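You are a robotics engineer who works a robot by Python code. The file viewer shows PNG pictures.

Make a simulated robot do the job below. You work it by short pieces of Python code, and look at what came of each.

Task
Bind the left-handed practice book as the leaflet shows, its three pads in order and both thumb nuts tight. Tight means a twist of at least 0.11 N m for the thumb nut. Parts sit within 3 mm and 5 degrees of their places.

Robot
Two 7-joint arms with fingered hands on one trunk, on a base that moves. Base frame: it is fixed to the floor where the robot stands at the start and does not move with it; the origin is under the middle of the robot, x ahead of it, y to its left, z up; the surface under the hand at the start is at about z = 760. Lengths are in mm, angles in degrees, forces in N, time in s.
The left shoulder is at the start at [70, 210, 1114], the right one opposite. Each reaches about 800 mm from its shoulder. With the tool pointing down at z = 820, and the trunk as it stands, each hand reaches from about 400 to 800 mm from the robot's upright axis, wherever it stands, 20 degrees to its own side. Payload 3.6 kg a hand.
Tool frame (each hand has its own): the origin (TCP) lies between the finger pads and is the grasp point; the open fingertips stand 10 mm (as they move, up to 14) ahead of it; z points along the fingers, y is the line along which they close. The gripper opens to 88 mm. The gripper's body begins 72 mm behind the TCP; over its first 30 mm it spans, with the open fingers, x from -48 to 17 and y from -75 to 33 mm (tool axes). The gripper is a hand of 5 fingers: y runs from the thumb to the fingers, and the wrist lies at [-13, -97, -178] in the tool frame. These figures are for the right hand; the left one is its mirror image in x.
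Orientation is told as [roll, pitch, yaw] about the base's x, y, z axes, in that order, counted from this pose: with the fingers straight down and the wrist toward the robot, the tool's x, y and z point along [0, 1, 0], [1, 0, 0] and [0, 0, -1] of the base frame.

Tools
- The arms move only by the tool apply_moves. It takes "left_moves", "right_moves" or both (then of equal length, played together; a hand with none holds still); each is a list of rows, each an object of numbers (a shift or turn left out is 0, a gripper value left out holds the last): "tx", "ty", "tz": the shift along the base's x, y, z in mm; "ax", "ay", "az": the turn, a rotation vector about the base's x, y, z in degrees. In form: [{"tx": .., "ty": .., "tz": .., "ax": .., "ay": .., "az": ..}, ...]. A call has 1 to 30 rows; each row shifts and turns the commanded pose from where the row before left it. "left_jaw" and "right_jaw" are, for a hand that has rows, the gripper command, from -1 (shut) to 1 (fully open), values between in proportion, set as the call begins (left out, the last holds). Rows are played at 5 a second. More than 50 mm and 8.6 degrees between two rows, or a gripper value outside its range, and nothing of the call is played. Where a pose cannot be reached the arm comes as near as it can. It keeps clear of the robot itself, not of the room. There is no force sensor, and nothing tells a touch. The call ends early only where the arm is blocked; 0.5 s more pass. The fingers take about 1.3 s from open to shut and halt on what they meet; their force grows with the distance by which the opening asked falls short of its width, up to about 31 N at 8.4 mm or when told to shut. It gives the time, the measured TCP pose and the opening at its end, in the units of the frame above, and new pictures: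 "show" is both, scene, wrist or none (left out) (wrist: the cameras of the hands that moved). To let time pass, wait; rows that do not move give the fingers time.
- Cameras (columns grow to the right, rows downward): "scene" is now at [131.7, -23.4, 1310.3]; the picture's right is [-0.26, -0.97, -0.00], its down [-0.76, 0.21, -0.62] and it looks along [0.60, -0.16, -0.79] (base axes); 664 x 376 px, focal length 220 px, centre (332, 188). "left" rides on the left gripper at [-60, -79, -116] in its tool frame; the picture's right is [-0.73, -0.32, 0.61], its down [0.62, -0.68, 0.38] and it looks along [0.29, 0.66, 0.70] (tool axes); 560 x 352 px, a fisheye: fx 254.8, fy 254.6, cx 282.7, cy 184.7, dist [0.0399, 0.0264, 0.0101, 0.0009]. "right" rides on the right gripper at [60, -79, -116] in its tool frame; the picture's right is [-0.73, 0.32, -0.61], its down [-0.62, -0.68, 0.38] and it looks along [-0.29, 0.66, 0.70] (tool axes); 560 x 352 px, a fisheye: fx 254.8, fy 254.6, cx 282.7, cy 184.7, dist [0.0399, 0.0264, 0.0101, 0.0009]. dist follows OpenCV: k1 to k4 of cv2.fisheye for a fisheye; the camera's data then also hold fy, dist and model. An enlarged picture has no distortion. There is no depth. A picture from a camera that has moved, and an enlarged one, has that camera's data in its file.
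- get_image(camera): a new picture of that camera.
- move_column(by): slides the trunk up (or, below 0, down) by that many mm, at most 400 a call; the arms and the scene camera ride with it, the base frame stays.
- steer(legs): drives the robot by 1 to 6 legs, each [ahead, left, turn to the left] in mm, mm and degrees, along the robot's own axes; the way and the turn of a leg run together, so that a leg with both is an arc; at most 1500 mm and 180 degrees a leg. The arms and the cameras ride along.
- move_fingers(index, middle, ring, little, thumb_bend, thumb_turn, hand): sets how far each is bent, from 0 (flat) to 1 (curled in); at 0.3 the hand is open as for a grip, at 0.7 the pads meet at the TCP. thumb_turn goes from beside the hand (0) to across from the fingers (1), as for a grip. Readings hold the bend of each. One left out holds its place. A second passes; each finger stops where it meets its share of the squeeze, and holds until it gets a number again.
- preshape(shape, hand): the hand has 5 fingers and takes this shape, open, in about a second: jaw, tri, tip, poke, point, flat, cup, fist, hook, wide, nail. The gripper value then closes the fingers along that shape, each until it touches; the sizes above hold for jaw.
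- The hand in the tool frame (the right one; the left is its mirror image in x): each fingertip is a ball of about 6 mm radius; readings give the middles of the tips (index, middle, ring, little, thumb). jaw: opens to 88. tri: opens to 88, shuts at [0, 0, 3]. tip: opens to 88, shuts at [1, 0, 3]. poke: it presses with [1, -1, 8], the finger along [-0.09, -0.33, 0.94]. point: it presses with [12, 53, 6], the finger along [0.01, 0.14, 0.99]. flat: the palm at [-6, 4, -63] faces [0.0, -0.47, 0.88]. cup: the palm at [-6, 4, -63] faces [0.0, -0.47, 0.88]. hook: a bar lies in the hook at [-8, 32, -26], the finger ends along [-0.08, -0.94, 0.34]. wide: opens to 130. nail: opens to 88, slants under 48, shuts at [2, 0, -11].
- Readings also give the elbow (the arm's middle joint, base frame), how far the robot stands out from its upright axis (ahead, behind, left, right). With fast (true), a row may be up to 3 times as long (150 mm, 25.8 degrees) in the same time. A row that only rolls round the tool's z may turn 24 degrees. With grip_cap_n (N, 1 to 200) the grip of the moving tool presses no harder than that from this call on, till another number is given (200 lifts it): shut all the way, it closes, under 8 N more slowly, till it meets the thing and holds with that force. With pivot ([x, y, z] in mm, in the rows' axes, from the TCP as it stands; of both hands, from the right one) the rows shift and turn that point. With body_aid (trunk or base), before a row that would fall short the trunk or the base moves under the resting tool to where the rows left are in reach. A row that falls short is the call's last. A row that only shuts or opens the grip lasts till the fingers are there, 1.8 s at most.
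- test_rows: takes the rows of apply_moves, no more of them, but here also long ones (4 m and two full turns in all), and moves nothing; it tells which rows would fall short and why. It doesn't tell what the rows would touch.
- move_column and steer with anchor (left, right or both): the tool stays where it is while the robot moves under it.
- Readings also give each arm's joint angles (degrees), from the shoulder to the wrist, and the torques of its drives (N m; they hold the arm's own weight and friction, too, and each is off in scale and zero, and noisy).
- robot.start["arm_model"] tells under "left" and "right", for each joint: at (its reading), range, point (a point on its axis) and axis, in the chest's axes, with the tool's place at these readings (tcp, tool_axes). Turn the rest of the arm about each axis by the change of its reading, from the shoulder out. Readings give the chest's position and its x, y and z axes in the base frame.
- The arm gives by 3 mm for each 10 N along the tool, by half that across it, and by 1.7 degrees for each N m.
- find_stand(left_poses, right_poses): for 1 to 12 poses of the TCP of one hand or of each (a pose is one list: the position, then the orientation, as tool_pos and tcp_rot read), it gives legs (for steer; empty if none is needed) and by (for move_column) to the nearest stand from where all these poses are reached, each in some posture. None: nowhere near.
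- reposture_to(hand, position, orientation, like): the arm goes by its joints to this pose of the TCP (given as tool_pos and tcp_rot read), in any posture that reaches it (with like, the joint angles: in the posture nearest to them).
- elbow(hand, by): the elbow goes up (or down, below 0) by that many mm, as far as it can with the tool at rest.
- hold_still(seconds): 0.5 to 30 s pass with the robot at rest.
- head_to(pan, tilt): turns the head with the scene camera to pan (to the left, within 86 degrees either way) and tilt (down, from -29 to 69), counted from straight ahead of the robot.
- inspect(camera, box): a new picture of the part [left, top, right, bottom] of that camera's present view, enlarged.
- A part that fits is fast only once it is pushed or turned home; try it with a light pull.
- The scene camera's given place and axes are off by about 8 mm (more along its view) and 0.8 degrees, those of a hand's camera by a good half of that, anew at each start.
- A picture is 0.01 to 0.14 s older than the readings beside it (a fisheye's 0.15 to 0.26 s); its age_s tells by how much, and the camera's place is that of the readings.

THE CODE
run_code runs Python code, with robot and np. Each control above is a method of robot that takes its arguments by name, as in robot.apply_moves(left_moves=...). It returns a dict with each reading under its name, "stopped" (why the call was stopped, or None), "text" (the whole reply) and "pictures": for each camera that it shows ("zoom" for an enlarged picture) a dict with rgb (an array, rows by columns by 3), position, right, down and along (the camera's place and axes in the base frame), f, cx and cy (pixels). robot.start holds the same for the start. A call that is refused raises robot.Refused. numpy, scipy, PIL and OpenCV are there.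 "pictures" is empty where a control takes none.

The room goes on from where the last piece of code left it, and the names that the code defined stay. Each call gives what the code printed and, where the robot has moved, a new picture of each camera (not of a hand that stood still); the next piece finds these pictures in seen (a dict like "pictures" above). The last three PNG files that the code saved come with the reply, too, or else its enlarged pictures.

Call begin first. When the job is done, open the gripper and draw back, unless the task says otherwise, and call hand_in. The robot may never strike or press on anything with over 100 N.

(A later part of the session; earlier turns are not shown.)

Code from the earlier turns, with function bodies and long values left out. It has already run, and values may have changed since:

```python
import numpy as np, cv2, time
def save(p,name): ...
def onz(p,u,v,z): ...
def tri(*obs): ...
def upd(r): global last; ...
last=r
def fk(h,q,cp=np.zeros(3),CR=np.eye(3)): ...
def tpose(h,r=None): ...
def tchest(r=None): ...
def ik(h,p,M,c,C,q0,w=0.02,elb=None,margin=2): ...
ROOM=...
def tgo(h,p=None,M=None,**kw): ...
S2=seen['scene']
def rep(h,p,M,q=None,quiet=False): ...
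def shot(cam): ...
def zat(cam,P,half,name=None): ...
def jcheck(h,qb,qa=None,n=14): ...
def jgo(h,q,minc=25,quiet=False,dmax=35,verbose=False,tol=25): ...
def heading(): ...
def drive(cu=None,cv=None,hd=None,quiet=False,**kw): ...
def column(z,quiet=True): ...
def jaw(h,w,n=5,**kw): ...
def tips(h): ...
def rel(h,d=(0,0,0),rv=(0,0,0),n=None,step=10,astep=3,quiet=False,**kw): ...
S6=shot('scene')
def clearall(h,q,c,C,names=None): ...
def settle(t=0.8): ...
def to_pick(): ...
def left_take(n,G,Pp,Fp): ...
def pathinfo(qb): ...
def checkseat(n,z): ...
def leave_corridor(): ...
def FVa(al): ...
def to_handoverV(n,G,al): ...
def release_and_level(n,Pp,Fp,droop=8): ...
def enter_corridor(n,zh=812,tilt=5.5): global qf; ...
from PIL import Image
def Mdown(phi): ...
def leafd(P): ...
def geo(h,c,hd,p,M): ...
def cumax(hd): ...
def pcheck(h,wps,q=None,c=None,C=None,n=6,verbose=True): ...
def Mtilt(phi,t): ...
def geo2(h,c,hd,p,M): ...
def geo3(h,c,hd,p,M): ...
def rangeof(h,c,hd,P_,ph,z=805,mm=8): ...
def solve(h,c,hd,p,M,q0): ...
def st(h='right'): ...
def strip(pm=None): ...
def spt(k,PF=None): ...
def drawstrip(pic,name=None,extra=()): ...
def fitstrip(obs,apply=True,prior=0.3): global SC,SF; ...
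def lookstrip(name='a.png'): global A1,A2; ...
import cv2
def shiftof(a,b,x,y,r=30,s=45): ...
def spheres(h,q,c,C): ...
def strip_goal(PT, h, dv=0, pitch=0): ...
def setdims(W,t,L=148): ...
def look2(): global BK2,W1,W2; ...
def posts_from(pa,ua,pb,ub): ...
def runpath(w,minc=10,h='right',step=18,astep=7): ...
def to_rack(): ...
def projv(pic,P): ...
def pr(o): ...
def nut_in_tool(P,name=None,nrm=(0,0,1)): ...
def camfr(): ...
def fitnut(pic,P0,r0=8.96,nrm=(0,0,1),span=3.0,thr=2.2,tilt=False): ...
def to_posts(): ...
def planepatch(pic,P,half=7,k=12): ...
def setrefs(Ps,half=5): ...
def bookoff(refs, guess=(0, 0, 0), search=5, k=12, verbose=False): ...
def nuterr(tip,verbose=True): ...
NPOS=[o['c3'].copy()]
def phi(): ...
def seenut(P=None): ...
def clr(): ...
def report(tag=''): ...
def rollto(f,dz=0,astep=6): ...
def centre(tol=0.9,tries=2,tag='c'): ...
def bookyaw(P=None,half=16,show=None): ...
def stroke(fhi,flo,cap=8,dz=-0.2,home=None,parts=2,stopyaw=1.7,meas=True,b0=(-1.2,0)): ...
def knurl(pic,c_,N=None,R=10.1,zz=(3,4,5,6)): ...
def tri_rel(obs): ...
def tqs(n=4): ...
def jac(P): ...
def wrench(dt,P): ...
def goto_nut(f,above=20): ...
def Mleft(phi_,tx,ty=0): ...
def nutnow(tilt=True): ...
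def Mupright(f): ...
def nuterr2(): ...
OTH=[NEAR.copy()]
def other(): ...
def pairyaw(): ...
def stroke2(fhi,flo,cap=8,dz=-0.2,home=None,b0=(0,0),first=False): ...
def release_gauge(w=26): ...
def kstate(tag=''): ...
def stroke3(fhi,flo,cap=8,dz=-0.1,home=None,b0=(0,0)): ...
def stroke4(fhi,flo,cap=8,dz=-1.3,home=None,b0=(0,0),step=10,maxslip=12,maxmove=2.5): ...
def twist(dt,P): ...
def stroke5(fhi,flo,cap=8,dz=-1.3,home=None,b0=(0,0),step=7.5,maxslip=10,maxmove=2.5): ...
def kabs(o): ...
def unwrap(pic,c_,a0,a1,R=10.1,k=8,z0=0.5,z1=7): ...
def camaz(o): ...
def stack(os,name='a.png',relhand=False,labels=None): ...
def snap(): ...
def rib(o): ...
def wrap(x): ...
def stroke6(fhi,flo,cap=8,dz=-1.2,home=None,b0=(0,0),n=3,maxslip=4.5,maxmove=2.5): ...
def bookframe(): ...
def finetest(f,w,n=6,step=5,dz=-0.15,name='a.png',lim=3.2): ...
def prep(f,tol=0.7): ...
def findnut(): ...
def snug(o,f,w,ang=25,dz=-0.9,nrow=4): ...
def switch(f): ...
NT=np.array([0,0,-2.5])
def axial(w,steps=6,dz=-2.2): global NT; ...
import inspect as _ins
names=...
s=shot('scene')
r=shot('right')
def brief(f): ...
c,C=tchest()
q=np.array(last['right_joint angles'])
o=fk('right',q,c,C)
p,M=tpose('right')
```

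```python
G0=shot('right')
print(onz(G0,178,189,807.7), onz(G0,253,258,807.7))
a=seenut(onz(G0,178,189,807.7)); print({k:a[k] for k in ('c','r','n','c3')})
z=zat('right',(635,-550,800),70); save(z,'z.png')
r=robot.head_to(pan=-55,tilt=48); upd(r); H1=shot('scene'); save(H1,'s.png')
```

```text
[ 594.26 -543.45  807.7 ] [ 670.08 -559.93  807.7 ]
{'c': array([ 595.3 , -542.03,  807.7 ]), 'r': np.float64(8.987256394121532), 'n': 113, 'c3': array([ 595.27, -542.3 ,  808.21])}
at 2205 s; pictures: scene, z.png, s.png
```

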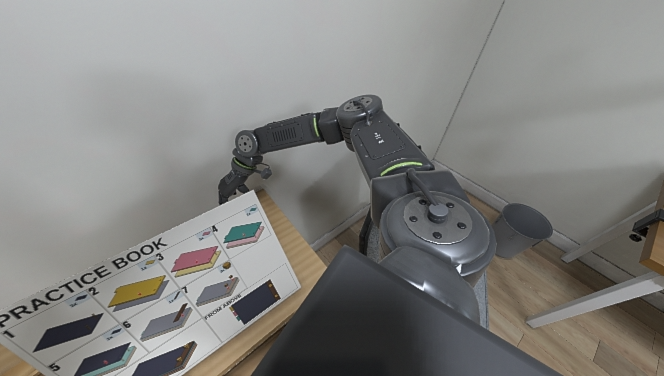

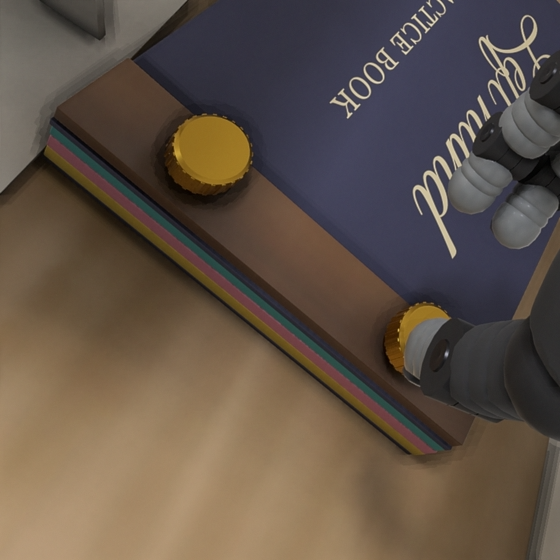

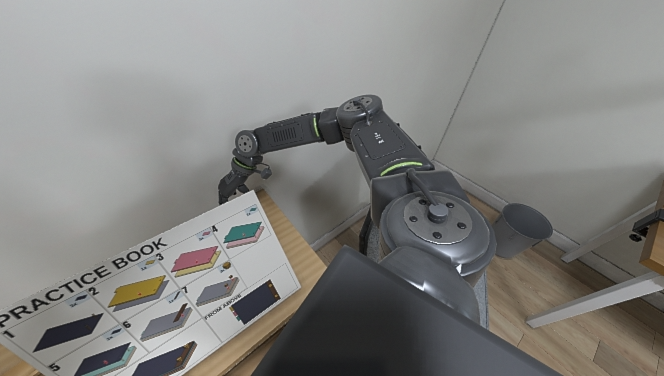

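```python
def Mkey(f,t):
    f=np.radians(f); t=np.radians(t)
    y=np.array([np.cos(f),np.sin(f),0]); h=np.array([-np.sin(f),np.cos(f),0]); up=np.array([0,0,1.])
    return np.c_[h*np.cos(t)+up*np.sin(t), y, h*np.sin(t)-up*np.cos(t)]
print(Mkey(85,0).round(2), Mdown(85).round(2))
c,C=tchest(); q0=np.array(last['right_joint angles'])
for zc in (1175,1100,1030):
  cc=np.array([c[0],c[1],zc])
  for t in (45,60):
    for P_ in ((620,-540,801),(700,-540,801)):
      for f in (-20,0,20,40):
        M=Mkey(f,t)
        try:
            q,e,g=solve('right',cc,heading(),np.array(P_,float),M,q0)
            print(zc,t,P_[0],f,'e%.1f'%e,q.round(0),{k:g[k] for k in ('m','d','q6','cl','E')},{k:v for k,v in clearall('right',q,cc,C).items() if k in('leaf','wall')})
        except Exception as ex: print(zc,t,P_[0],f,'x',ex)
for px in [(360,240),(362,222),(372,205)]:
    print([onz(H1,*px,z).round(0) for z in (460,700,800,900)])
```

```text
428., -816., 1096.])} {'leaf': (69, 'cam'), 'wall': (80, 'hand')}
1175 45 700 -20 e0.4 [  90.   41. -145.   89.  162.   34.   18.] {'m': 31, 'd': 465, 'q6': 24, 'cl': 38, 'E': array([ 389., -835., 1041.])} {'leaf': (32, 'fore'), 'wall': (42, 'fing')}
1175 45 700 0 e0.0 [ 47.  53. -74.  79.  71. -11.  56.] {'m': 68, 'd': 499, 'q6': 11, 'cl': 85, 'E': array([ 390., -834., 1042.])} {'leaf': (84, 'fore'), 'wall': (35, 'hand')}
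1175 45 700 20 e0.0 [ 63.  48. -96.  60. 161. -27. -34.] {'m': 48, 'd': 546, 'q6': 33, 'cl': 67, 'E': array([ 427., -802., 1071.])} {'leaf': (109, 'cam'), 'wall': (21, 'hand')}
1175 45 700 40 x cannot unpack non-iterable NoneType object
1175 60 620 -20 e0.0 [  79.   52. -138.  102.  139.   50.   30.] {'m': 11, 'd': 420, 'q6': 46, 'cl': 13, 'E': array([ 430., -822., 1117.])} {'leaf': (10, 'cam'), 'wall': (122, 'fing')}
1175 60 620 0 e0.0 [ 22.  58. -55.  91. 162.  -2. -36.] {'m': 29, 'd': 459, 'q6': 24, 'cl': 37, 'E': array([ 398., -855., 1095.])} {'leaf': (34, 'cam'), 'wall': (115, 'hand')}
1175 60 620 20 e0.0 [ 39.  56. -70.  75. 162. -30. -38.] {'m': 47, 'd': 509, 'q6': 34, 'cl': 72, 'E': array([ 386., -849., 1055.])} {'leaf': (69, 'cam'), 'wall': (100, 'hand')}
1175 60 620 40 e0.0 [ 53.  46. -83.  52. 162. -58. -43.] {'m': 19, 'd': 563, 'q6': 62, 'cl': 73, 'E': array([ 429., -791., 1061.])} {'leaf': (103, 'cam'), 'wall': (73, 'hand')}
1175 60 700 -20 e0.0 [ 45.  53. -81.  85. 144.  21.   2.] {'m': 49, 'd': 481, 'q6': 17, 'cl': 61, 'E': array([ 382., -838., 1033.])} {'leaf': (60, 'fore'), 'wall': (42, 'fing')}
1175 60 700 0 e0.0 [ 39.  50. -66.  70. 162. -13. -31.] {'m': 63, 'd': 522, 'q6': 18, 'cl': 103, 'E': array([ 382., -828., 1022.])} {'leaf': (101, 'cam'), 'wall': (35, 'hand')}
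1175 60 700 20 e0.0 [ 51.  41. -75.  45. 162. -45. -37.] {'m': 31, 'd': 575, 'q6': 50, 'cl': 58, 'E': array([ 427., -777., 1042.])} {'leaf': (117, 'fore'), 'wall': (20, 'hand')}
1175 60 700 40 x cannot unpack non-iterable NoneType object
1100 45 620 -20 e15.9 [ 100.   57. -145.  116.  162.   45.    4.] {'m': -2, 'd': 358, 'q6': 41, 'cl': -2, 'E': array([ 433., -823., 1136.])} {'leaf': (12, 'cam'), 'wall': (122, 'fing')}
1100 45 620 0 e0.0 [  91.   66. -127.  109.   -6.  -17.  154.] {'m': 19, 'd': 393, 'q6': 12, 'cl': 24, 'E': array([ 394., -875., 1089.])} {'leaf': (21, 'cam'), 'wall': (115, 'hand')}
1100 45 620 20 e0.0 [  82.   65. -113.   97.  148.  -12.  -14.] {'m': 35, 'd': 441, 'q6': 17, 'cl': 44, 'E': array([ 393., -874., 1068.])} {'leaf': (41, 'cam'), 'wall': (101, 'hand')}
1100 45 620 40 e0.0 [  80.   58. -110.   80.  160.  -37.  -35.] {'m': 38, 'd': 494, 'q6': 43, 'cl': 72, 'E': array([ 417., -845., 1060.])} {'leaf': (70, 'cam'), 'wall': (79, 'hand')}
1100 45 700 -20 e14.8 [ 101.   49. -145.   98.  162.   31.   13.] {'m': 34, 'd': 429, 'q6': 33, 'cl': 42, 'E': array([ 384., -855.,  988.])} {'leaf': (50, 'fore'), 'wall': (41, 'fing')}
1100 45 700 0 e0.0 [ 55.  60. -75.  90.  65. -19.  68.] {'m': 64, 'd': 465, 'q6': 17, 'cl': 89, 'E': array([ 391., -857., 1005.])} {'leaf': (89, 'fore'), 'wall': (35, 'hand')}
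1100 45 700 20 e0.0 [ 70.  55. -93.  73. 142. -27. -12.] {'m': 49, 'd': 515, 'q6': 32, 'cl': 67, 'E': array([ 420., -833., 1031.])} {'leaf': (109, 'cam'), 'wall': (21, 'hand')}
1100 45 700 40 e0.0 [  76.   43. -104.   48.  162.  -54.  -38.] {'m': 8, 'd': 569, 'q6': 59, 'cl': 9, 'E': array([ 467., -753., 1071.])} {'leaf': (112, 'fore'), 'wall': (-1, 'hand')}
1100 60 620 -20 e0.0 [  88.   62. -135.  115.  149.   44.   15.] {'m': 11, 'd': 371, 'q6': 40, 'cl': 13, 'E': array([ 405., -862., 1077.])} {'leaf': (11, 'cam'), 'wall': (122, 'fing')}
1100 60 620 0 e0.0 [ 44.  69. -76. 104. -31.  -5. 170.] {'m': 29, 'd': 414, 'q6': 15, 'cl': 37, 'E': array([ 383., -882., 1061.])} {'leaf': (34, 'cam'), 'wall': (115, 'hand')}
1100 60 620 20 e0.0 [ 52.  65. -81.  88. 162. -25. -28.] {'m': 52, 'd': 469, 'q6': 29, 'cl': 72, 'E': array([ 382., -875., 1028.])} {'leaf': (69, 'cam'), 'wall': (99, 'hand')}
1100 60 620 40 e0.0 [ 62.  55. -89.  68. 162. -52. -34.] {'m': 24, 'd': 527, 'q6': 57, 'cl': 73, 'E': array([ 427., -826., 1041.])} {'leaf': (104, 'cam'), 'wall': (73, 'hand')}
1100 60 700 -20 e0.0 [ 60.  61. -93.  97. 162.  26.  -8.] {'m': 52, 'd': 438, 'q6': 18, 'cl': 66, 'E': array([ 374., -863.,  984.])} {'leaf': (63, 'fore'), 'wall': (42, 'fing')}
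1100 60 700 0 e0.0 [ 48.  59. -71.  84. 132.  -8.   7.] {'m': 68, 'd': 483, 'q6': 13, 'cl': 103, 'E': array([ 380., -858.,  985.])} {'leaf': (101, 'cam'), 'wall': (35, 'hand')}
1100 60 700 20 e0.0 [ 60.  52. -83.  63. 162. -38. -27.] {'m': 39, 'd': 540, 'q6': 42, 'cl': 58, 'E': array([ 424., -820., 1017.])} {'leaf': (133, 'cam'), 'wall': (19, 'hand')}
1100 60 700 40 x cannot unpack non-iterable NoneType object
1030 45 620 -20 e34.3 [ 108.   64. -145.  123.  162.   42.   -0.] {'m': -2, 'd': 328, 'q6': 38, 'cl': -2, 'E': array([ 408., -846., 1105.])} {'leaf': (13, 'cam'), 'wall': (122, 'fing')}
1030 45 620 0 e0.0 [ 105.   70. -130.  116.   26.  -19.  125.] {'m': 19, 'd': 366, 'q6': 13, 'cl': 24, 'E': array([ 375., -892., 1048.])} {'leaf': (21, 'cam'), 'wall': (115, 'hand')}
1030 45 620 20 e0.0 [  92.   70. -114.  103.  124.  -18.   14.] {'m': 35, 'd': 417, 'q6': 21, 'cl': 44, 'E': array([ 379., -889., 1025.])} {'leaf': (41, 'cam'), 'wall': (101, 'hand')}
1030 45 620 40 e0.0 [  89.   63. -109.   87.  151.  -40.  -21.] {'m': 36, 'd': 473, 'q6': 45, 'cl': 72, 'E': array([ 406., -862., 1018.])} {'leaf': (70, 'cam'), 'wall': (79, 'hand')}
1030 45 700 -20 e0.0 [  92.   62. -113.  107.   24.  -36.  138.] {'m': 34, 'd': 404, 'q6': 31, 'cl': 43, 'E': array([ 409., -859., 1026.])} {'leaf': (41, 'fore'), 'wall': (42, 'fing')}
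1030 45 700 0 e0.0 [ 66.  64. -79.  96.  69. -25.  71.] {'m': 57, 'd': 442, 'q6': 24, 'cl': 92, 'E': array([ 391., -870.,  971.])} {'leaf': (91, 'cam'), 'wall': (35, 'hand')}
1030 45 700 20 e0.0 [ 82.  59. -99.  80. 136. -29.   1.] {'m': 48, 'd': 494, 'q6': 33, 'cl': 67, 'E': array([ 416., -848., 1001.])} {'leaf': (109, 'cam'), 'wall': (21, 'hand')}
1030 45 700 40 e0.0 [  87.   48. -110.   58.  162.  -53.  -31.] {'m': 8, 'd': 551, 'q6': 58, 'cl': 9, 'E': array([ 460., -776., 1048.])} {'leaf': (127, 'fore'), 'wall': (-1, 'hand')}
1030 60 620 -20 e0.0 [ 106.   66. -142.  123.  162.   42.    6.] {'m': 11, 'd': 335, 'q6': 36, 'cl': 13, 'E': array([ 385., -884., 1042.])} {'leaf': (11, 'cam'), 'wall': (122, 'fing')}
1030 60 620 0 e0.0 [  82.   75. -110.  112.  -19.   -8.  170.] {'m': 29, 'd': 381, 'q6': 6, 'cl': 37, 'E': array([ 365., -901., 1023.])} {'leaf': (34, 'cam'), 'wall': (115, 'hand')}
1030 60 620 20 e0.0 [ 69.  71. -91.  97. 157. -23. -16.] {'m': 53, 'd': 440, 'q6': 28, 'cl': 72, 'E': array([ 369., -893.,  984.])} {'leaf': (69, 'cam'), 'wall': (99, 'hand')}
1030 60 620 40 e0.0 [ 74.  61. -95.  78. 162. -51. -27.] {'m': 26, 'd': 502, 'q6': 55, 'cl': 73, 'E': array([ 420., -844., 1018.])} {'leaf': (104, 'cam'), 'wall': (73, 'hand')}
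1030 60 700 -20 e0.0 [ 103.   58. -137.  106.  162.   31.   13.] {'m': 53, 'd': 407, 'q6': 22, 'cl': 66, 'E': array([ 382., -878.,  968.])} {'leaf': (63, 'fore'), 'wall': (42, 'fing')}
1030 60 700 0 e0.0 [ 56.  65. -73.  92. 100. -12.  44.] {'m': 67, 'd': 455, 'q6': 14, 'cl': 103, 'E': array([ 379., -875.,  951.])} {'leaf': (101, 'cam'), 'wall': (35, 'hand')}
1030 60 700 20 e0.0 [ 73.  58. -92.  73. 162. -35. -19.] {'m': 41, 'd': 515, 'q6': 40, 'cl': 58, 'E': array([ 420., -842.,  990.])} {'leaf': (133, 'cam'), 'wall': (19, 'hand')}
1030 60 700 40 e0.0 [ 74.  43. -91.  43. 162. -68. -29.] {'m': -6, 'd': 578, 'q6': 76, 'cl': -7, 'E': array([ 473., -736., 1022.])} {'leaf': (121, 'elbow'), 'wall': (-7, 'hand')}
[array([ 469., -945.,  460.]), array([ 389., -834.,  700.]), array([ 355., -787.,  800.]), array([ 322., -740.,  900.])]
[array([  534., -1023.,   460.]), array([ 437., -891.,  700.]), array([ 397., -836.,  800.]), array([ 356., -781.,  900.])]
[array([  577., -1139.,   460.]), array([ 469., -977.,  700.]), array([ 424., -910.,  800.]), array([ 379., -842.,  900.])]
at 2205 s; pictures: none, as the robot has not moved
```

```python
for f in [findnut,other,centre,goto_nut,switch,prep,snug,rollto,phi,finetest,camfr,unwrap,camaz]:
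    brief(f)
print(NT,NPOS,OTH)
r=robot.head_to(pan=-30,tilt=52); upd(r)
```

```text
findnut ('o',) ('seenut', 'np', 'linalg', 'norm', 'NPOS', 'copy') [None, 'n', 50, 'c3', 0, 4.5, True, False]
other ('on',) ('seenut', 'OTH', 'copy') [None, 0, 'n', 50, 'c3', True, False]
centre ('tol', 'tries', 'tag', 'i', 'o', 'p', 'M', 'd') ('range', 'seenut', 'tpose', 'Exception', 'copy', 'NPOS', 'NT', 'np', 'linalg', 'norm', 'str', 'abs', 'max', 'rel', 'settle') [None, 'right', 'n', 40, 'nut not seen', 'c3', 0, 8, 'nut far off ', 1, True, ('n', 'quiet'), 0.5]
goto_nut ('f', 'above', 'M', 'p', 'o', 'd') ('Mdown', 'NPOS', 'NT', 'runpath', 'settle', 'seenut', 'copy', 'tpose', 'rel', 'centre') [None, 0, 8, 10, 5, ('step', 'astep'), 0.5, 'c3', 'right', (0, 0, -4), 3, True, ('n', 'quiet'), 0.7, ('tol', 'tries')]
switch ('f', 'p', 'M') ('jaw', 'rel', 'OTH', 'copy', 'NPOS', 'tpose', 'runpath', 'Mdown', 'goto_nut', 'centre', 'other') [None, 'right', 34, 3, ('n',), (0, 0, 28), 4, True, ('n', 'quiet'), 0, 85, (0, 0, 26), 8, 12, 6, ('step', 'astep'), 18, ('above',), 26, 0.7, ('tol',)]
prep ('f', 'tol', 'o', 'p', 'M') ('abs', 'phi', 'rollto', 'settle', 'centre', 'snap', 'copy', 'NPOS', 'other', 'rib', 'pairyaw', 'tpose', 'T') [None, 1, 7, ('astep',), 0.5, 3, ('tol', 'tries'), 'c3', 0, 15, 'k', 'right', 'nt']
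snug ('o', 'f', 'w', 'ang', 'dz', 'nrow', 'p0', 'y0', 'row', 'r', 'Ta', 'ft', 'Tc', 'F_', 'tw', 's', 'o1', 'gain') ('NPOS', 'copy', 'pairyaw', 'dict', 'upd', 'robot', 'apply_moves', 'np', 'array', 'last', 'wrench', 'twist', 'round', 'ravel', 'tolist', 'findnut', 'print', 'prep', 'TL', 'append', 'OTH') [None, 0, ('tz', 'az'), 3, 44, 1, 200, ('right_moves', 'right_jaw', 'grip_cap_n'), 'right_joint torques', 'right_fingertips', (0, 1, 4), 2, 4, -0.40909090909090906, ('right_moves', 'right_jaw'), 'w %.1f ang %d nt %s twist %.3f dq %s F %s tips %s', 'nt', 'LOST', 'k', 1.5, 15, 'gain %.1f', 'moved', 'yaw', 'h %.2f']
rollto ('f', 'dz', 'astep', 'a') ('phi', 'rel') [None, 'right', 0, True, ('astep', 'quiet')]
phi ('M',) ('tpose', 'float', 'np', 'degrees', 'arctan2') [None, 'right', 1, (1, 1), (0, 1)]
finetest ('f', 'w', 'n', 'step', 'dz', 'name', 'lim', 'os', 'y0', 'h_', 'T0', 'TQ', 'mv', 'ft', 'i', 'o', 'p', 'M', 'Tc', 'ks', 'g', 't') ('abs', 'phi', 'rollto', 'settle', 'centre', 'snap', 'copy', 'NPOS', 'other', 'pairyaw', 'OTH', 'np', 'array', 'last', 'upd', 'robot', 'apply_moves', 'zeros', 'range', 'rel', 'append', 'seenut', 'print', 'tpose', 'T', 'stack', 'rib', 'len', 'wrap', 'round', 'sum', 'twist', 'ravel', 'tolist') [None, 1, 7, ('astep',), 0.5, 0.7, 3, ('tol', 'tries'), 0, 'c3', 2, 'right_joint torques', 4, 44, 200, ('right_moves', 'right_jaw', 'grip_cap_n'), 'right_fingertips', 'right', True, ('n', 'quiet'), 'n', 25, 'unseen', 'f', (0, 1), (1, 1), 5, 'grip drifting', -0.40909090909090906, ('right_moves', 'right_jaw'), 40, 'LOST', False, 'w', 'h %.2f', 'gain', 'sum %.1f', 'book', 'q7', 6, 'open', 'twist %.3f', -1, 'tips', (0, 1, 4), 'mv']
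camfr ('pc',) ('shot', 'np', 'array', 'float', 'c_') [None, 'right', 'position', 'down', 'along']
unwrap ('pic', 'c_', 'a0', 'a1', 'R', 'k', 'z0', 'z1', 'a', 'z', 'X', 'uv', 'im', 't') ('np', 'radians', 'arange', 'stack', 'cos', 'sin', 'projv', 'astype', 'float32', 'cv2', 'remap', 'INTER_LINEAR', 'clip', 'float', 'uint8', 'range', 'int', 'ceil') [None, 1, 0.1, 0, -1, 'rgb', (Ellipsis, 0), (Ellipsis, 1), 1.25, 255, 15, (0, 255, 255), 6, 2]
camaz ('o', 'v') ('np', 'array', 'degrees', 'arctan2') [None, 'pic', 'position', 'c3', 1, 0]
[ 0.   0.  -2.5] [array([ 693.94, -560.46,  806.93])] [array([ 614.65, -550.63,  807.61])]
at 2206 s; pictures: scene
```

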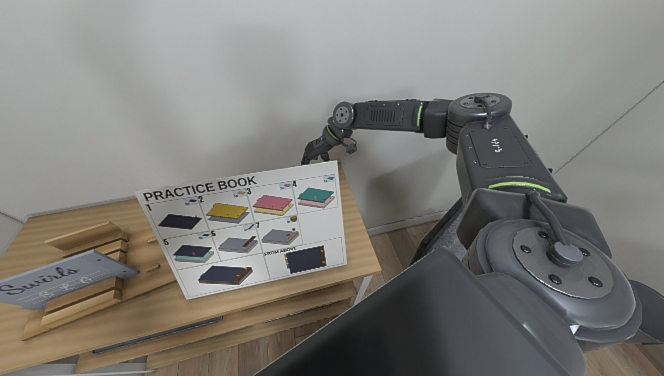

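```python
OTH[0]=np.array([595.3,-542.3,807.7]); NPOS[0]=np.array([672.5,-561,807.7])
jaw('right',34,n=3)
runpath([(np.array([672.5,-561,832]),Mdown(65))],minc=15,step=10,astep=5)
settle(0.5)
o=seenut(); print(o['c'],o['c3'],o['n'],o['r']); save(o['img'],'a.png') if not isinstance(o['img'],np.ndarray) else Image.fromarray(o['img']).save('a.png')
print(clr())
```

```text
right width 32.7 [[8.2, 22.7, 2.9], [-6.9, 23.3, 3.1], [-20.5, -5.4, -46.7], [-30.8, -6.5, -51.8], [-0.3, -23.3, 2.7]]
right T [ 671.37 -562.53  831.1 ] z [ 0.    0.01 -1.  ] y [0.42 0.91 0.01] w 32.7 q [80.0, 53.4, -105.8, 80.8, 111.0, -31.9, -36.5] elb [ 432. -826. 1132.] chest [  52. -476. 1175.] (50, 'wall', 'fing')
[ 673.47 -558.61  807.7 ] [ 673.86 -558.39  807.07] 105 8.919646238338242
{}
at 2209 s; pictures: scene, right, a.png
```

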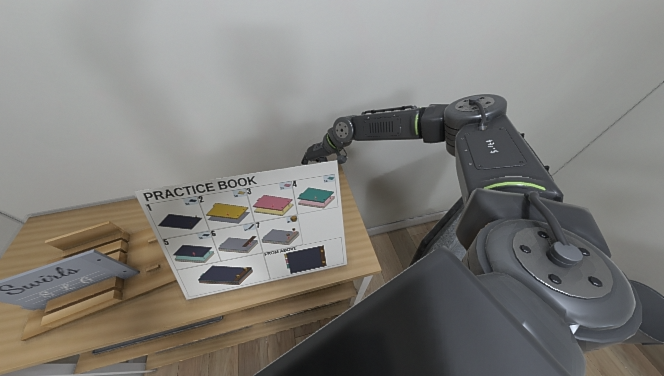

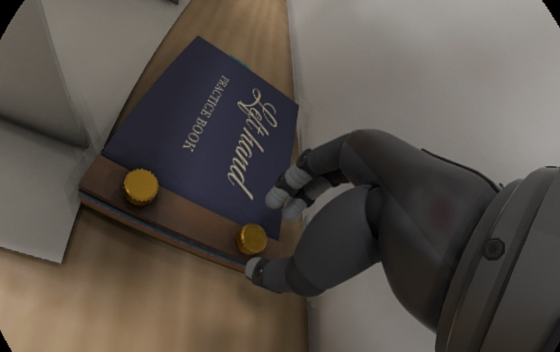

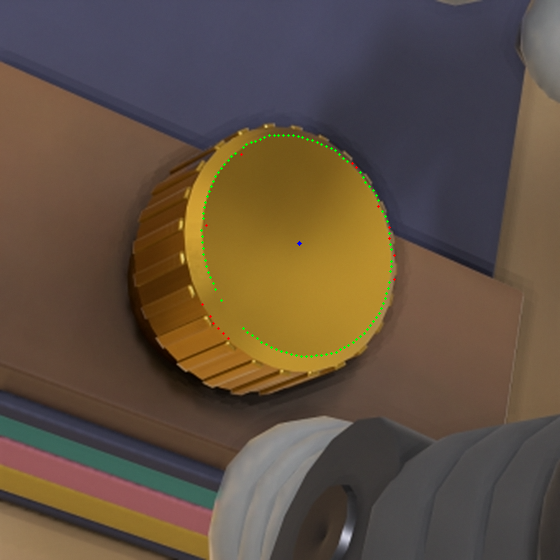

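```python
NPOS[0]=np.array([673.6,-558.5,807.5])
goto_nut(65,above=18)
o=centre(tol=0.8,tries=3)
st()
print(NPOS, other(), OTH, pairyaw())
z=zat('right',NPOS[0],30); save(z,'z.png')
```

```text
right T [ 674.39 -557.12  825.3 ] z [-0.01 -0.01 -1.  ] y [ 0.43  0.91 -0.01] w 32.7 q [79.6, 51.6, -106.2, 79.1, 110.2, -31.7, -35.2] elb [ 436. -813. 1130.] chest [  52. -476. 1175.] (46, 'wall', 'fing')
[ 673.5 -558.4  805.2] tq [12.5  2.1  5.6  0.2  0.1  0.3 -0. ] tips [[8.2, 22.7, 2.9], [-0.3, -23.3, 2.7]]
[array([ 673.44, -558.46,  808.27])] True [array([ 595.29, -542.08,  808.09])] -11.8
at 2214 s; pictures: scene, right, z.png
```

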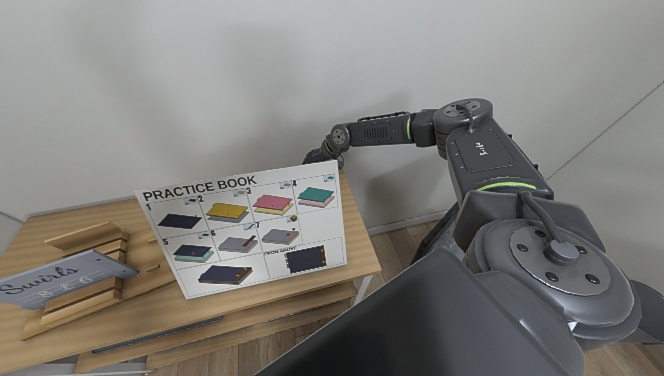

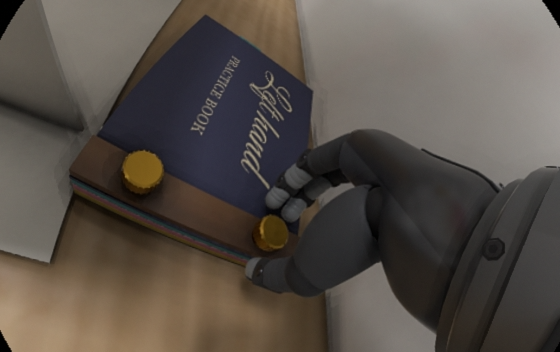

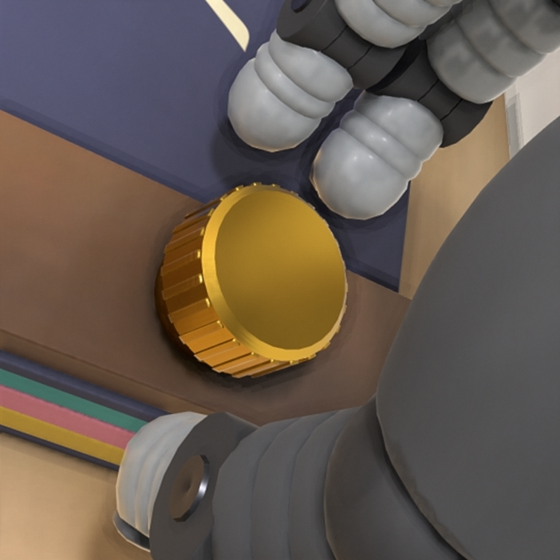

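```python
jaw('right',12.5,n=5,grip_cap_n=200)
rel('right',(12,7,0),n=5,quiet=True); settle(0.5)
p,M=tpose('right'); NPOS[0]=p+np.array([0,0,2.5]); print(findnut(),NPOS,p)
OTH[0]=OTH[0]+np.array([11,1,0]); print(other(),OTH,pairyaw())
st()
```

```text
right width 14.3 [[9.0, 13.2, 3.1], [-6.7, 12.3, 2.5], [-20.7, -3.6, -54.6], [-31.8, -5.6, -59.7], [-0.2, -13.3, 3.2]]
True [array([ 685.22, -554.04,  807.52])] [ 685.79 -552.26  804.8 ]
True [array([ 606.15, -542.  ,  807.43])] -8.7
[ 685.8 -552.3  804.8] tq [13.8  1.3  6.7 -0.1  0.2  0.8 -0. ] tips [[6.9, 11.2, 3.5], [0.6, -13.9, 1.0]]
at 2219 s; pictures: scene, right, 3928_zoom.png, 3929_zoom.png
```

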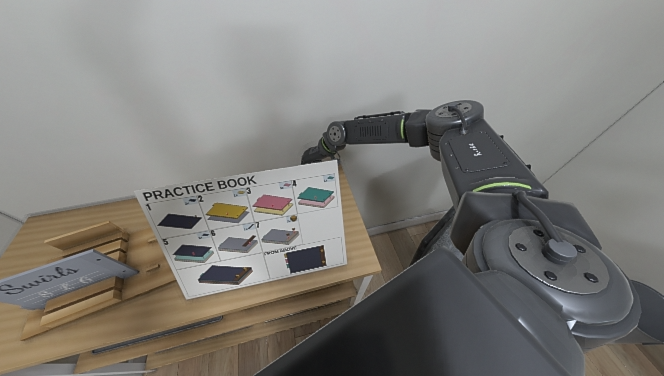

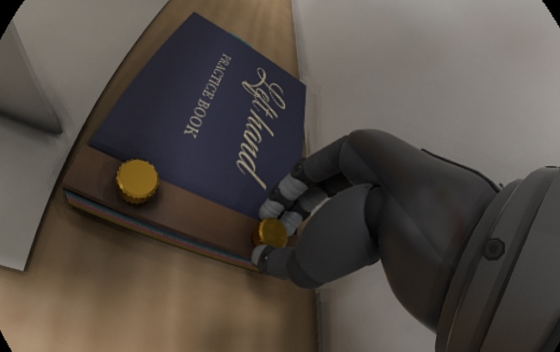

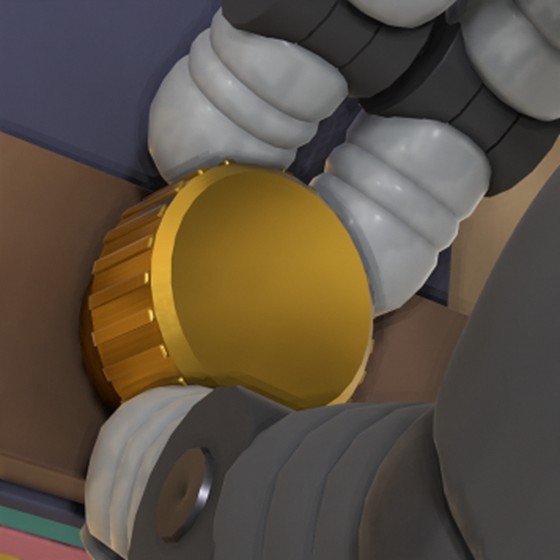

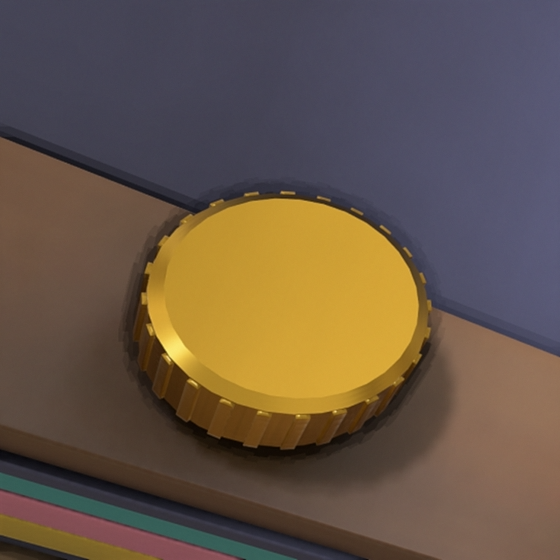

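```python
rel('right',(11,20,0),n=8,quiet=True); settle(0.5)
p,M=tpose('right'); NPOS[0]=p+np.array([0,-1.5,2.5]); print(findnut(),NPOS,p)
OTH[0]=OTH[0]+np.array([10,14,0]); print(other(),OTH,pairyaw())
st()
save(shot('right'),'r.png')
```

```text
True [array([ 698.06, -535.27,  807.97])] [ 698.32 -532.77  805.6 ]
True [array([ 618.23, -529.25,  808.07])] -4.3
[ 698.3 -532.8  805.6] tq [13.1  0.5  5.6  0.9  0.3  0.4  0. ] tips [[6.9, 11.2, 3.5], [-1.4, -16.9, 2.6]]
at 2222 s; pictures: scene, right, r.png
```

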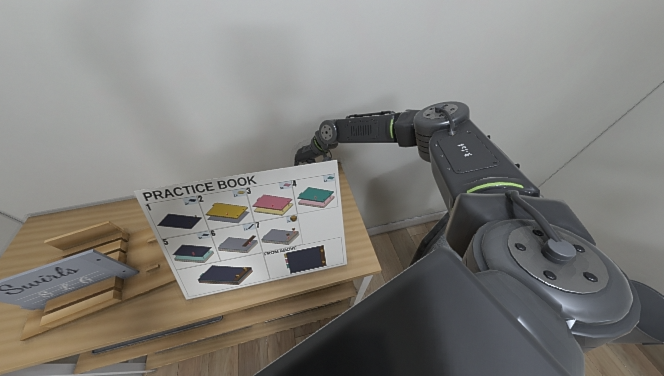

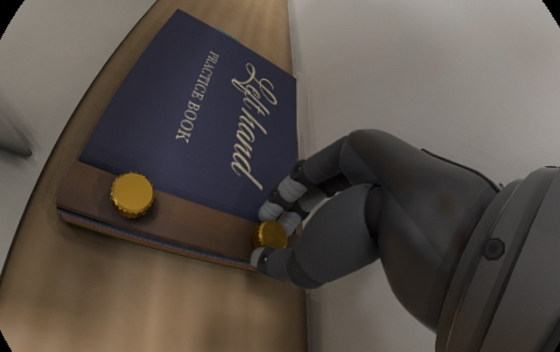

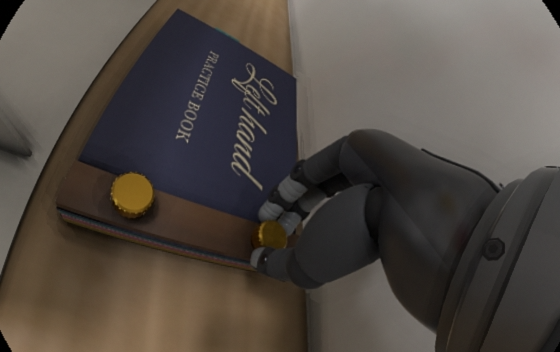

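```python
rel('right',(-1,-2,0),n=1,quiet=True)
jaw('right',32,n=4)
rel('right',(0,0,30),n=4,quiet=True)
runpath([(np.array([665,-570,860]),Mdown(65))],minc=15,step=12,astep=5)
upd(robot.preshape(shape='tip',hand='right'))
print(last['right_fingertips'])
for w in (34,26,20,14):
    jaw('right',w,n=4)
jaw('right',32,n=4)
print(findnut(),other(),NPOS,OTH,pairyaw())
save(shot('right'),'r.png')
```

```text
right width 31.7 [[8.6, 22.1, 3.6], [-6.7, 22.5, 2.6], [-20.7, -6.9, -45.8], [-30.1, -7.8, -51.7], [-0.1, -22.9, 3.3]]
right T [ 665.87 -571.66  861.1 ] z [-0.  0. -1.] y [0.43 0.91 0.  ] w 31.7 q [84.5, 57.0, -107.3, 86.0, 108.7, -34.0, -32.3] elb [ 421. -838. 1150.] chest [  52. -477. 1177.] (34, 'leaf', 'cam')
[[0.5, 48.1, 1.8], [-7.2, -1.7, -36.7], [-20.7, -6.9, -45.8], [-30.1, -7.8, -51.7], [0.1, -50.2, 0.9]]
right width 32.3 [[0.4, 22.8, 3.9], [-7.9, -2.5, -38.7], [-20.8, -5.7, -47.3], [-30.8, -6.9, -52.1], [0.0, -23.9, 3.2]]
right width 27.5 [[-0.4, 18.1, 2.9], [-6.8, -2.7, -39.7], [-21.0, -6.1, -46.0], [-30.4, -7.0, -51.6], [0.0, -20.2, 2.4]]
right width 20.2 [[0.4, 16.1, 3.9], [-7.7, -2.8, -39.9], [-21.0, -6.1, -46.0], [-31.2, -6.2, -52.2], [-0.1, -17.1, 2.3]]
right width 15.3 [[-0.2, 12.3, 3.6], [-7.7, -2.8, -39.9], [-20.2, -6.1, -47.1], [-31.2, -6.2, -52.2], [-0.2, -13.4, 2.2]]
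right width 32.7 [[-0.3, 23.2, 3.2], [-7.7, -2.8, -39.9], [-20.2, -6.1, -47.1], [-31.2, -6.2, -52.2], [0.8, -22.7, 2.1]]
True True [array([ 698.06, -535.04,  808.41])] [array([ 618.43, -528.88,  808.33])] -4.4
at 2235 s; pictures: scene, right, r.png
```

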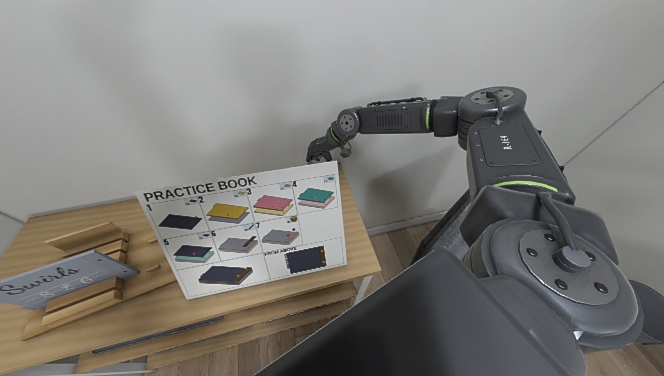

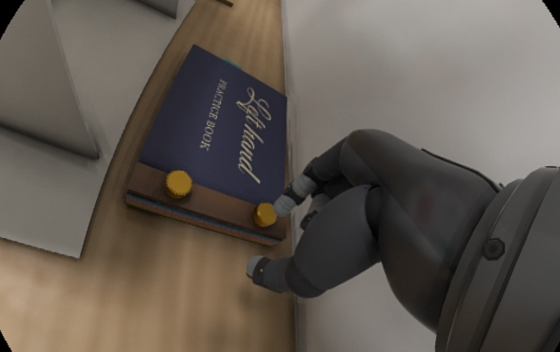

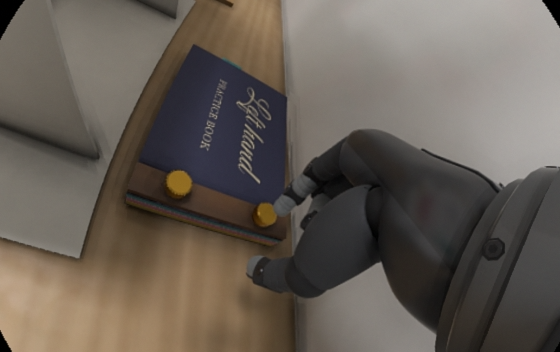

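```python
z=zat('right',(670,-340,785),60); save(z,'z.png')
for path in ([(np.array([665,-580,860]),Mkey(40,30)),(np.array([650,-580,855]),Mkey(25,60))],
             [(np.array([665,-580,860]),Mkey(30,15)),(np.array([650,-580,855]),Mkey(25,60))]):
    print(pcheck('right',path))
    print()
```

```text
[ 665. -580.  860.] [ 74.  58. -98.  74. 135. -39. -27.] elb [ 416. -843. 1122.] {'wall': (43, 'hand')}
[ 650. -580.  855.] [ 51.  59. -78.  68. 162. -43. -33.] elb [ 386. -855. 1068.] {}
worst {'leaf': (38, 'cam'), 'wall': (43, 'hand')} err 0.0
(38, 0.003892209562793099, array([ 51.48,  58.79, -77.5 ,  68.48, 162.  , -43.05, -33.36]))

[ 665. -580.  860.] [  89.   60. -117.   91.   91.  -23.   22.] elb [ 415. -851. 1162.] {'leaf': (27, 'cam'), 'wall': (56, 'fing')}
[ 650. -580.  855.] [ 50.  59. -75.  68. 160. -43. -32.] elb [ 384. -855. 1064.] {}
worst {'leaf': (26, 'cam'), 'wall': (55, 'fing')} err 0.02
(26, 0.018096671829792178, array([ 49.93,  58.59, -74.93,  68.48, 159.9 , -43.33, -32.16]))
at 2235 s; pictures: z.png
```

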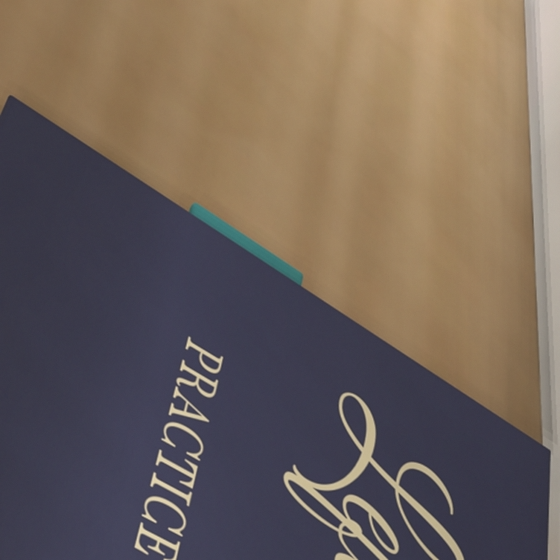

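```python
l=shot('left'); print(l['position'],l['along']); save(l,'l.png')
r=robot.head_to(pan=-50,tilt=55); upd(r); H2=shot('scene'); save(H2,'s.png')
print(H2['position'])
z=zat('scene',(380,-830,760),260); save(z,'z.png')
```

```text
[ 302.6  -447.88 1583.9 ] [-0.09 -0.66  0.75]
[ 158.01 -505.54 1378.06]
at 2236 s; pictures: scene, l.png, s.png, z.png
```

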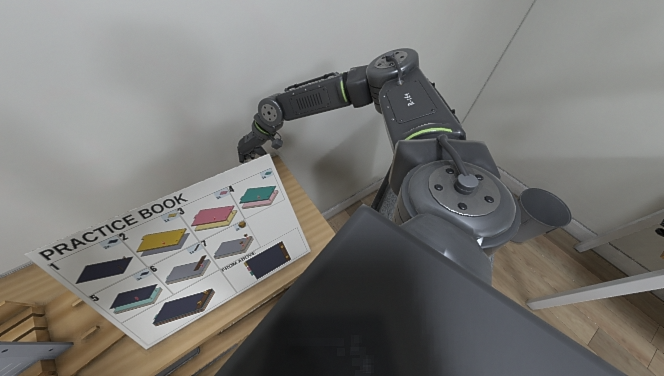

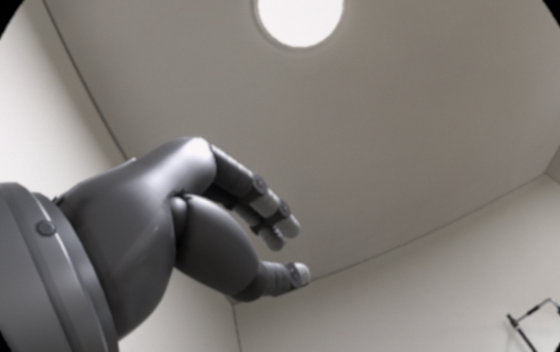

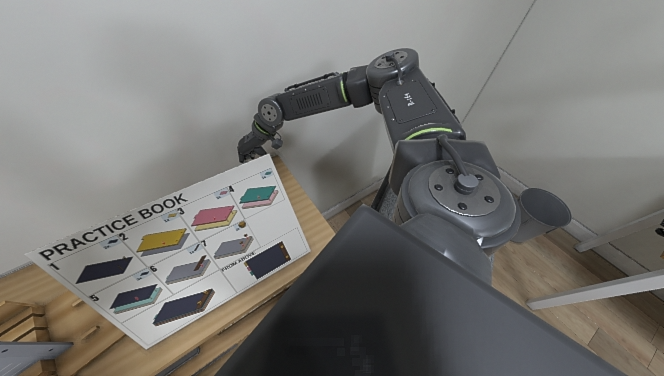

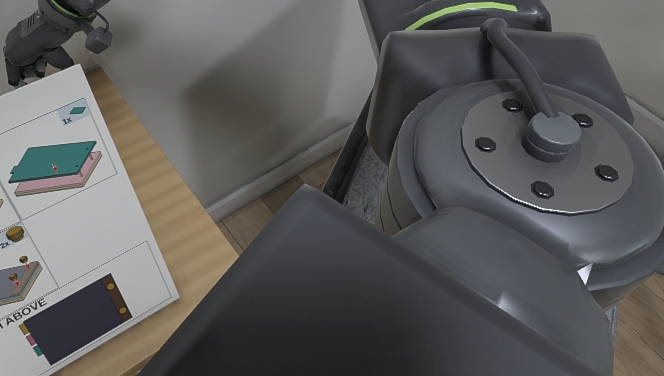

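```python
cands=[]
def chk(n,p):
    try:
        if isinstance(p,dict) and 'rgb' in p and 'position' in p:
            Pq=np.array([[380,-900,850.]])
            if (Pq[0]-p['position'])@p['along']<=0: return
            uv=np.array(projv(p,Pq)).ravel()
            H,W=p['rgb'].shape[:2]
            if 0<uv[0]<W and 0<uv[1]<H: cands.append((n,p)); print(n,np.round(p['position']),uv.round(),W)
    except Exception as e: pass
for n,v in list(globals().items()):
    chk(n,v)
    if isinstance(v,(list,tuple)) and len(v)<30:
        for i,x in enumerate(v): chk(f'{n}[{i}]',x)
```

```text
s [ 172. -484. 1381.] [458. 220.] 664
S_hi [ 121.  -42. 1561.] [473. 158.] 664
SR [  70.  -95. 1586.] [299. 191.] 664
z [ 158. -506. 1378.] [385. 125.] 664
S2 [ 104. -170. 1555.] [519. 200.] 664
pic [  15. -265. 1622.] [420. 233.] 664
SCf [ 122.   12. 1570.] [634. 277.] 664
S2f [ 122. -155. 1565.] [548. 233.] 664
S [ 155.  -77. 1395.] [518. 200.] 664
S6 [  -2. -275. 1621.] [504. 283.] 664
S7 [  -2. -275. 1623.] [504. 283.] 664
zl [ 383.  -38. 1204.] [189. 345.] 560
S9 [  -2. -275. 1622.] [504. 283.] 664
La [ 372.  -83. 1204.] [316. 314.] 560
L1 [ 372.  -83. 1203.] [316. 315.] 560
L2 [ 497.  -58. 1297.] [245. 264.] 560
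z7 [ 121. -157. 1467.] [574. 221.] 664
ps [ 172. -484. 1381.] [458. 220.] 664
H1 [ 159. -514. 1386.] [382. 205.] 664
H2 [ 158. -506. 1378.] [397. 179.] 664
at 2236 s; pictures: none, as the robot has not moved
```

```python
for n,nm in (('SR','a.png'),('S2','b.png'),('S6','c.png')):
    p_=globals()[n]
    im=np.ascontiguousarray(p_['rgb'].copy())
    for P_,col in (((386,-855,1000),(255,0,0)),((386,-855,900),(0,255,0)),((600,-750,870),(0,0,255))):
        uv=np.array(projv(p_,np.array([P_],float))).ravel()
        cv2.circle(im,(int(uv[0]),int(uv[1])),3,col,-1)
    Image.fromarray(im).resize((1328,752),Image.LANCZOS).save(nm)
```

```text
at 2236 s; pictures: a.png, b.png, c.png
```

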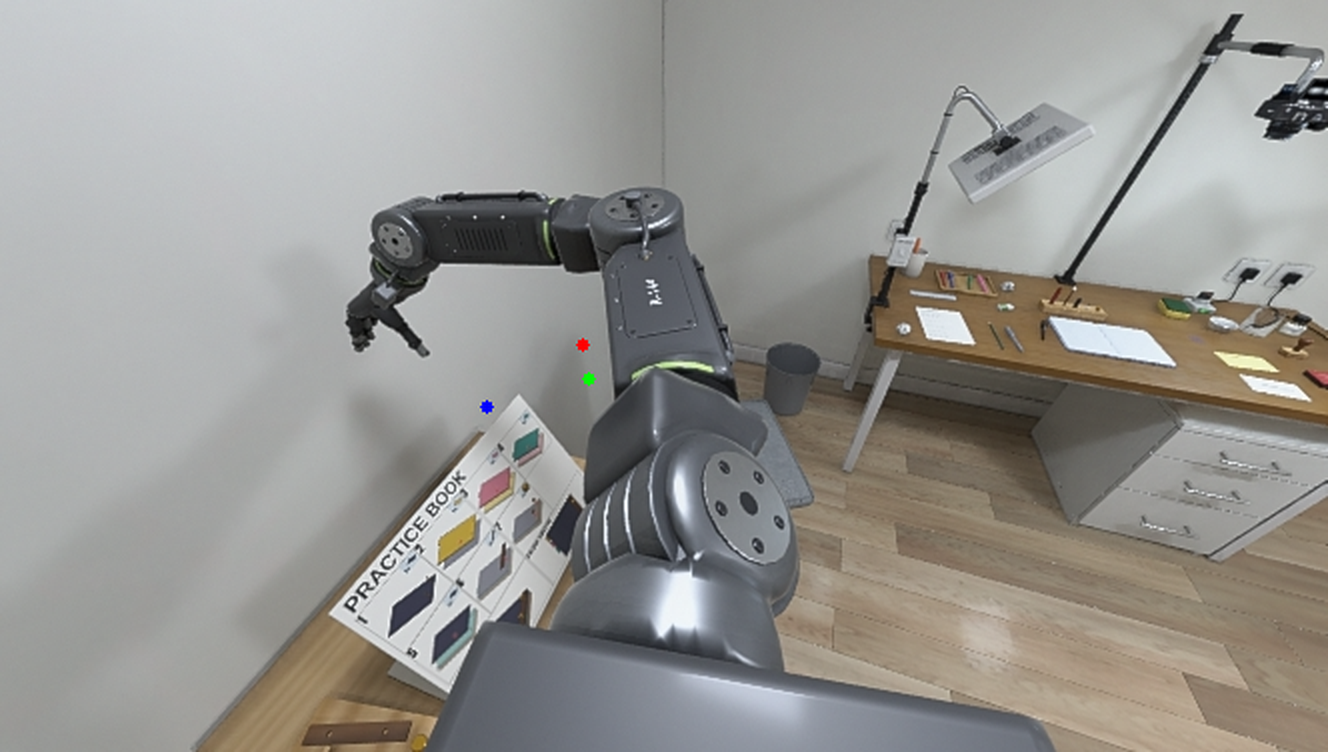

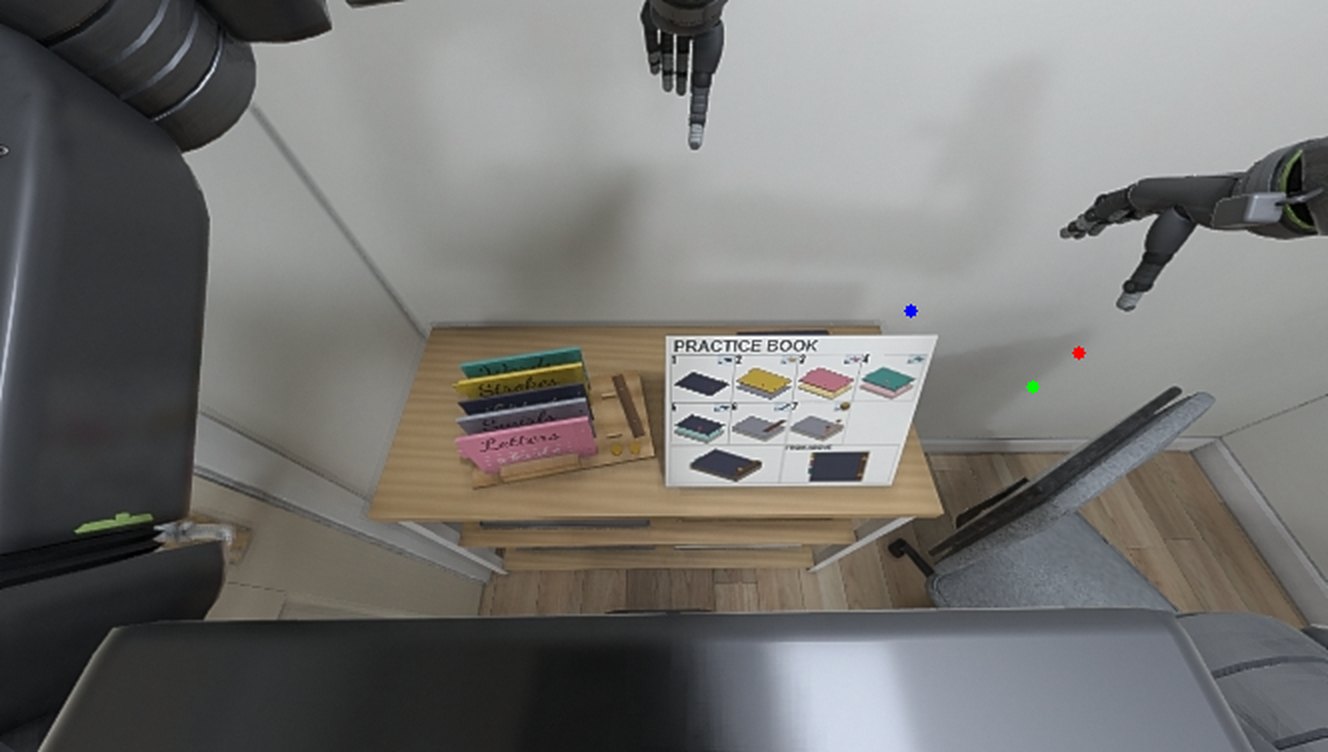

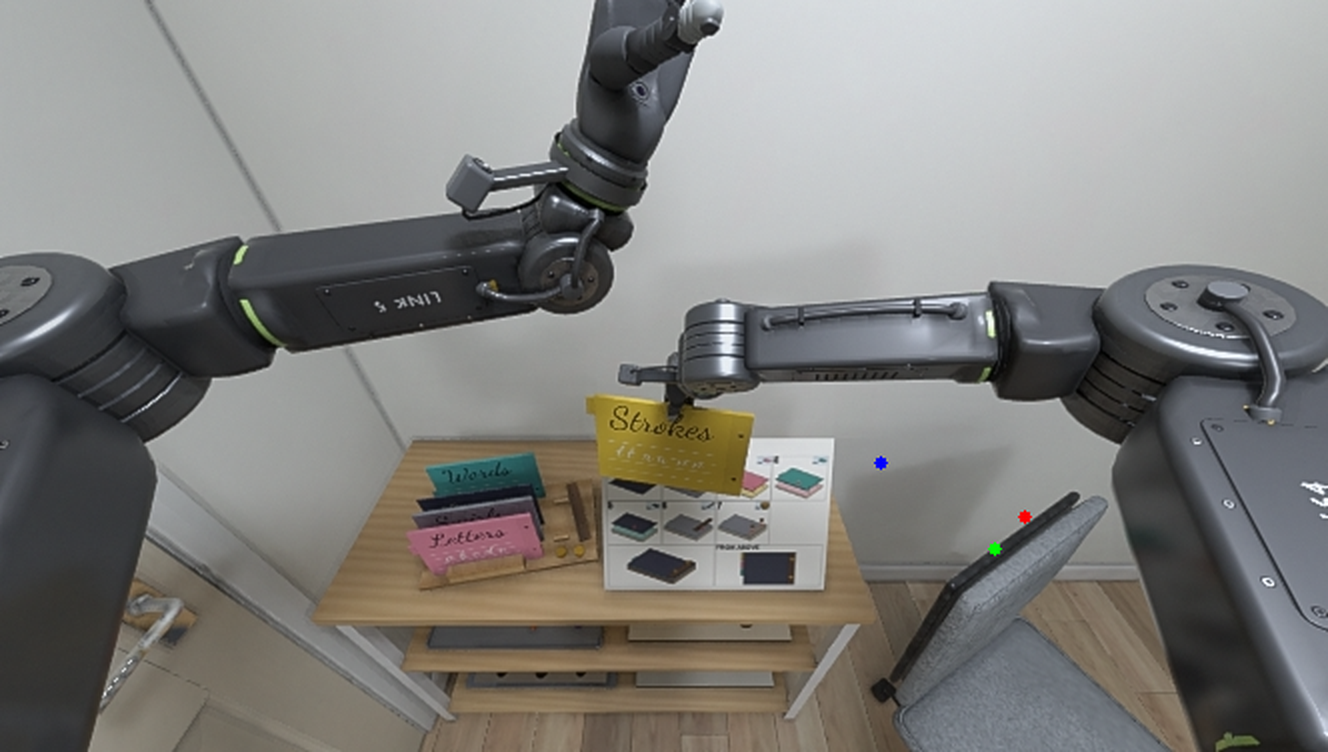

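```python
print(tri((S2,1177/2,390/2),(S6,1075/2,495/2)))
print(tri((S2,1210/2,397/2),(S6,1103/2,500/2)))
for z_ in (800,850,900,950): print(z_, onz(S6,945/2,590/2,z_).round(), onz(S6,1075/2,495/2,z_).round(), onz(H1,360,240,z_).round())
print(tri((S6,945/2,590/2),(H1,360,240)))
```

```text
(array([ 242.57, -675.14, 1227.42]), [27.31, 27.31])
(array([ 227.69, -682.67, 1239.71]), [28.27, 28.27])
800 [ 360. -797.  800.] [  563. -1185.   800.] [ 355. -787.  800.]
850 [ 338. -765.  850.] [  528. -1129.   850.] [ 339. -764.  850.]
900 [ 316. -733.  900.] [  494. -1074.   900.] [ 322. -740.  900.]
950 [ 294. -701.  950.] [  460. -1019.   950.] [ 305. -717.  950.]
(array([ 336.78, -761.91,  854.39]), [0.41, 0.41])
at 2236 s; pictures: none, as the robot has not moved
```

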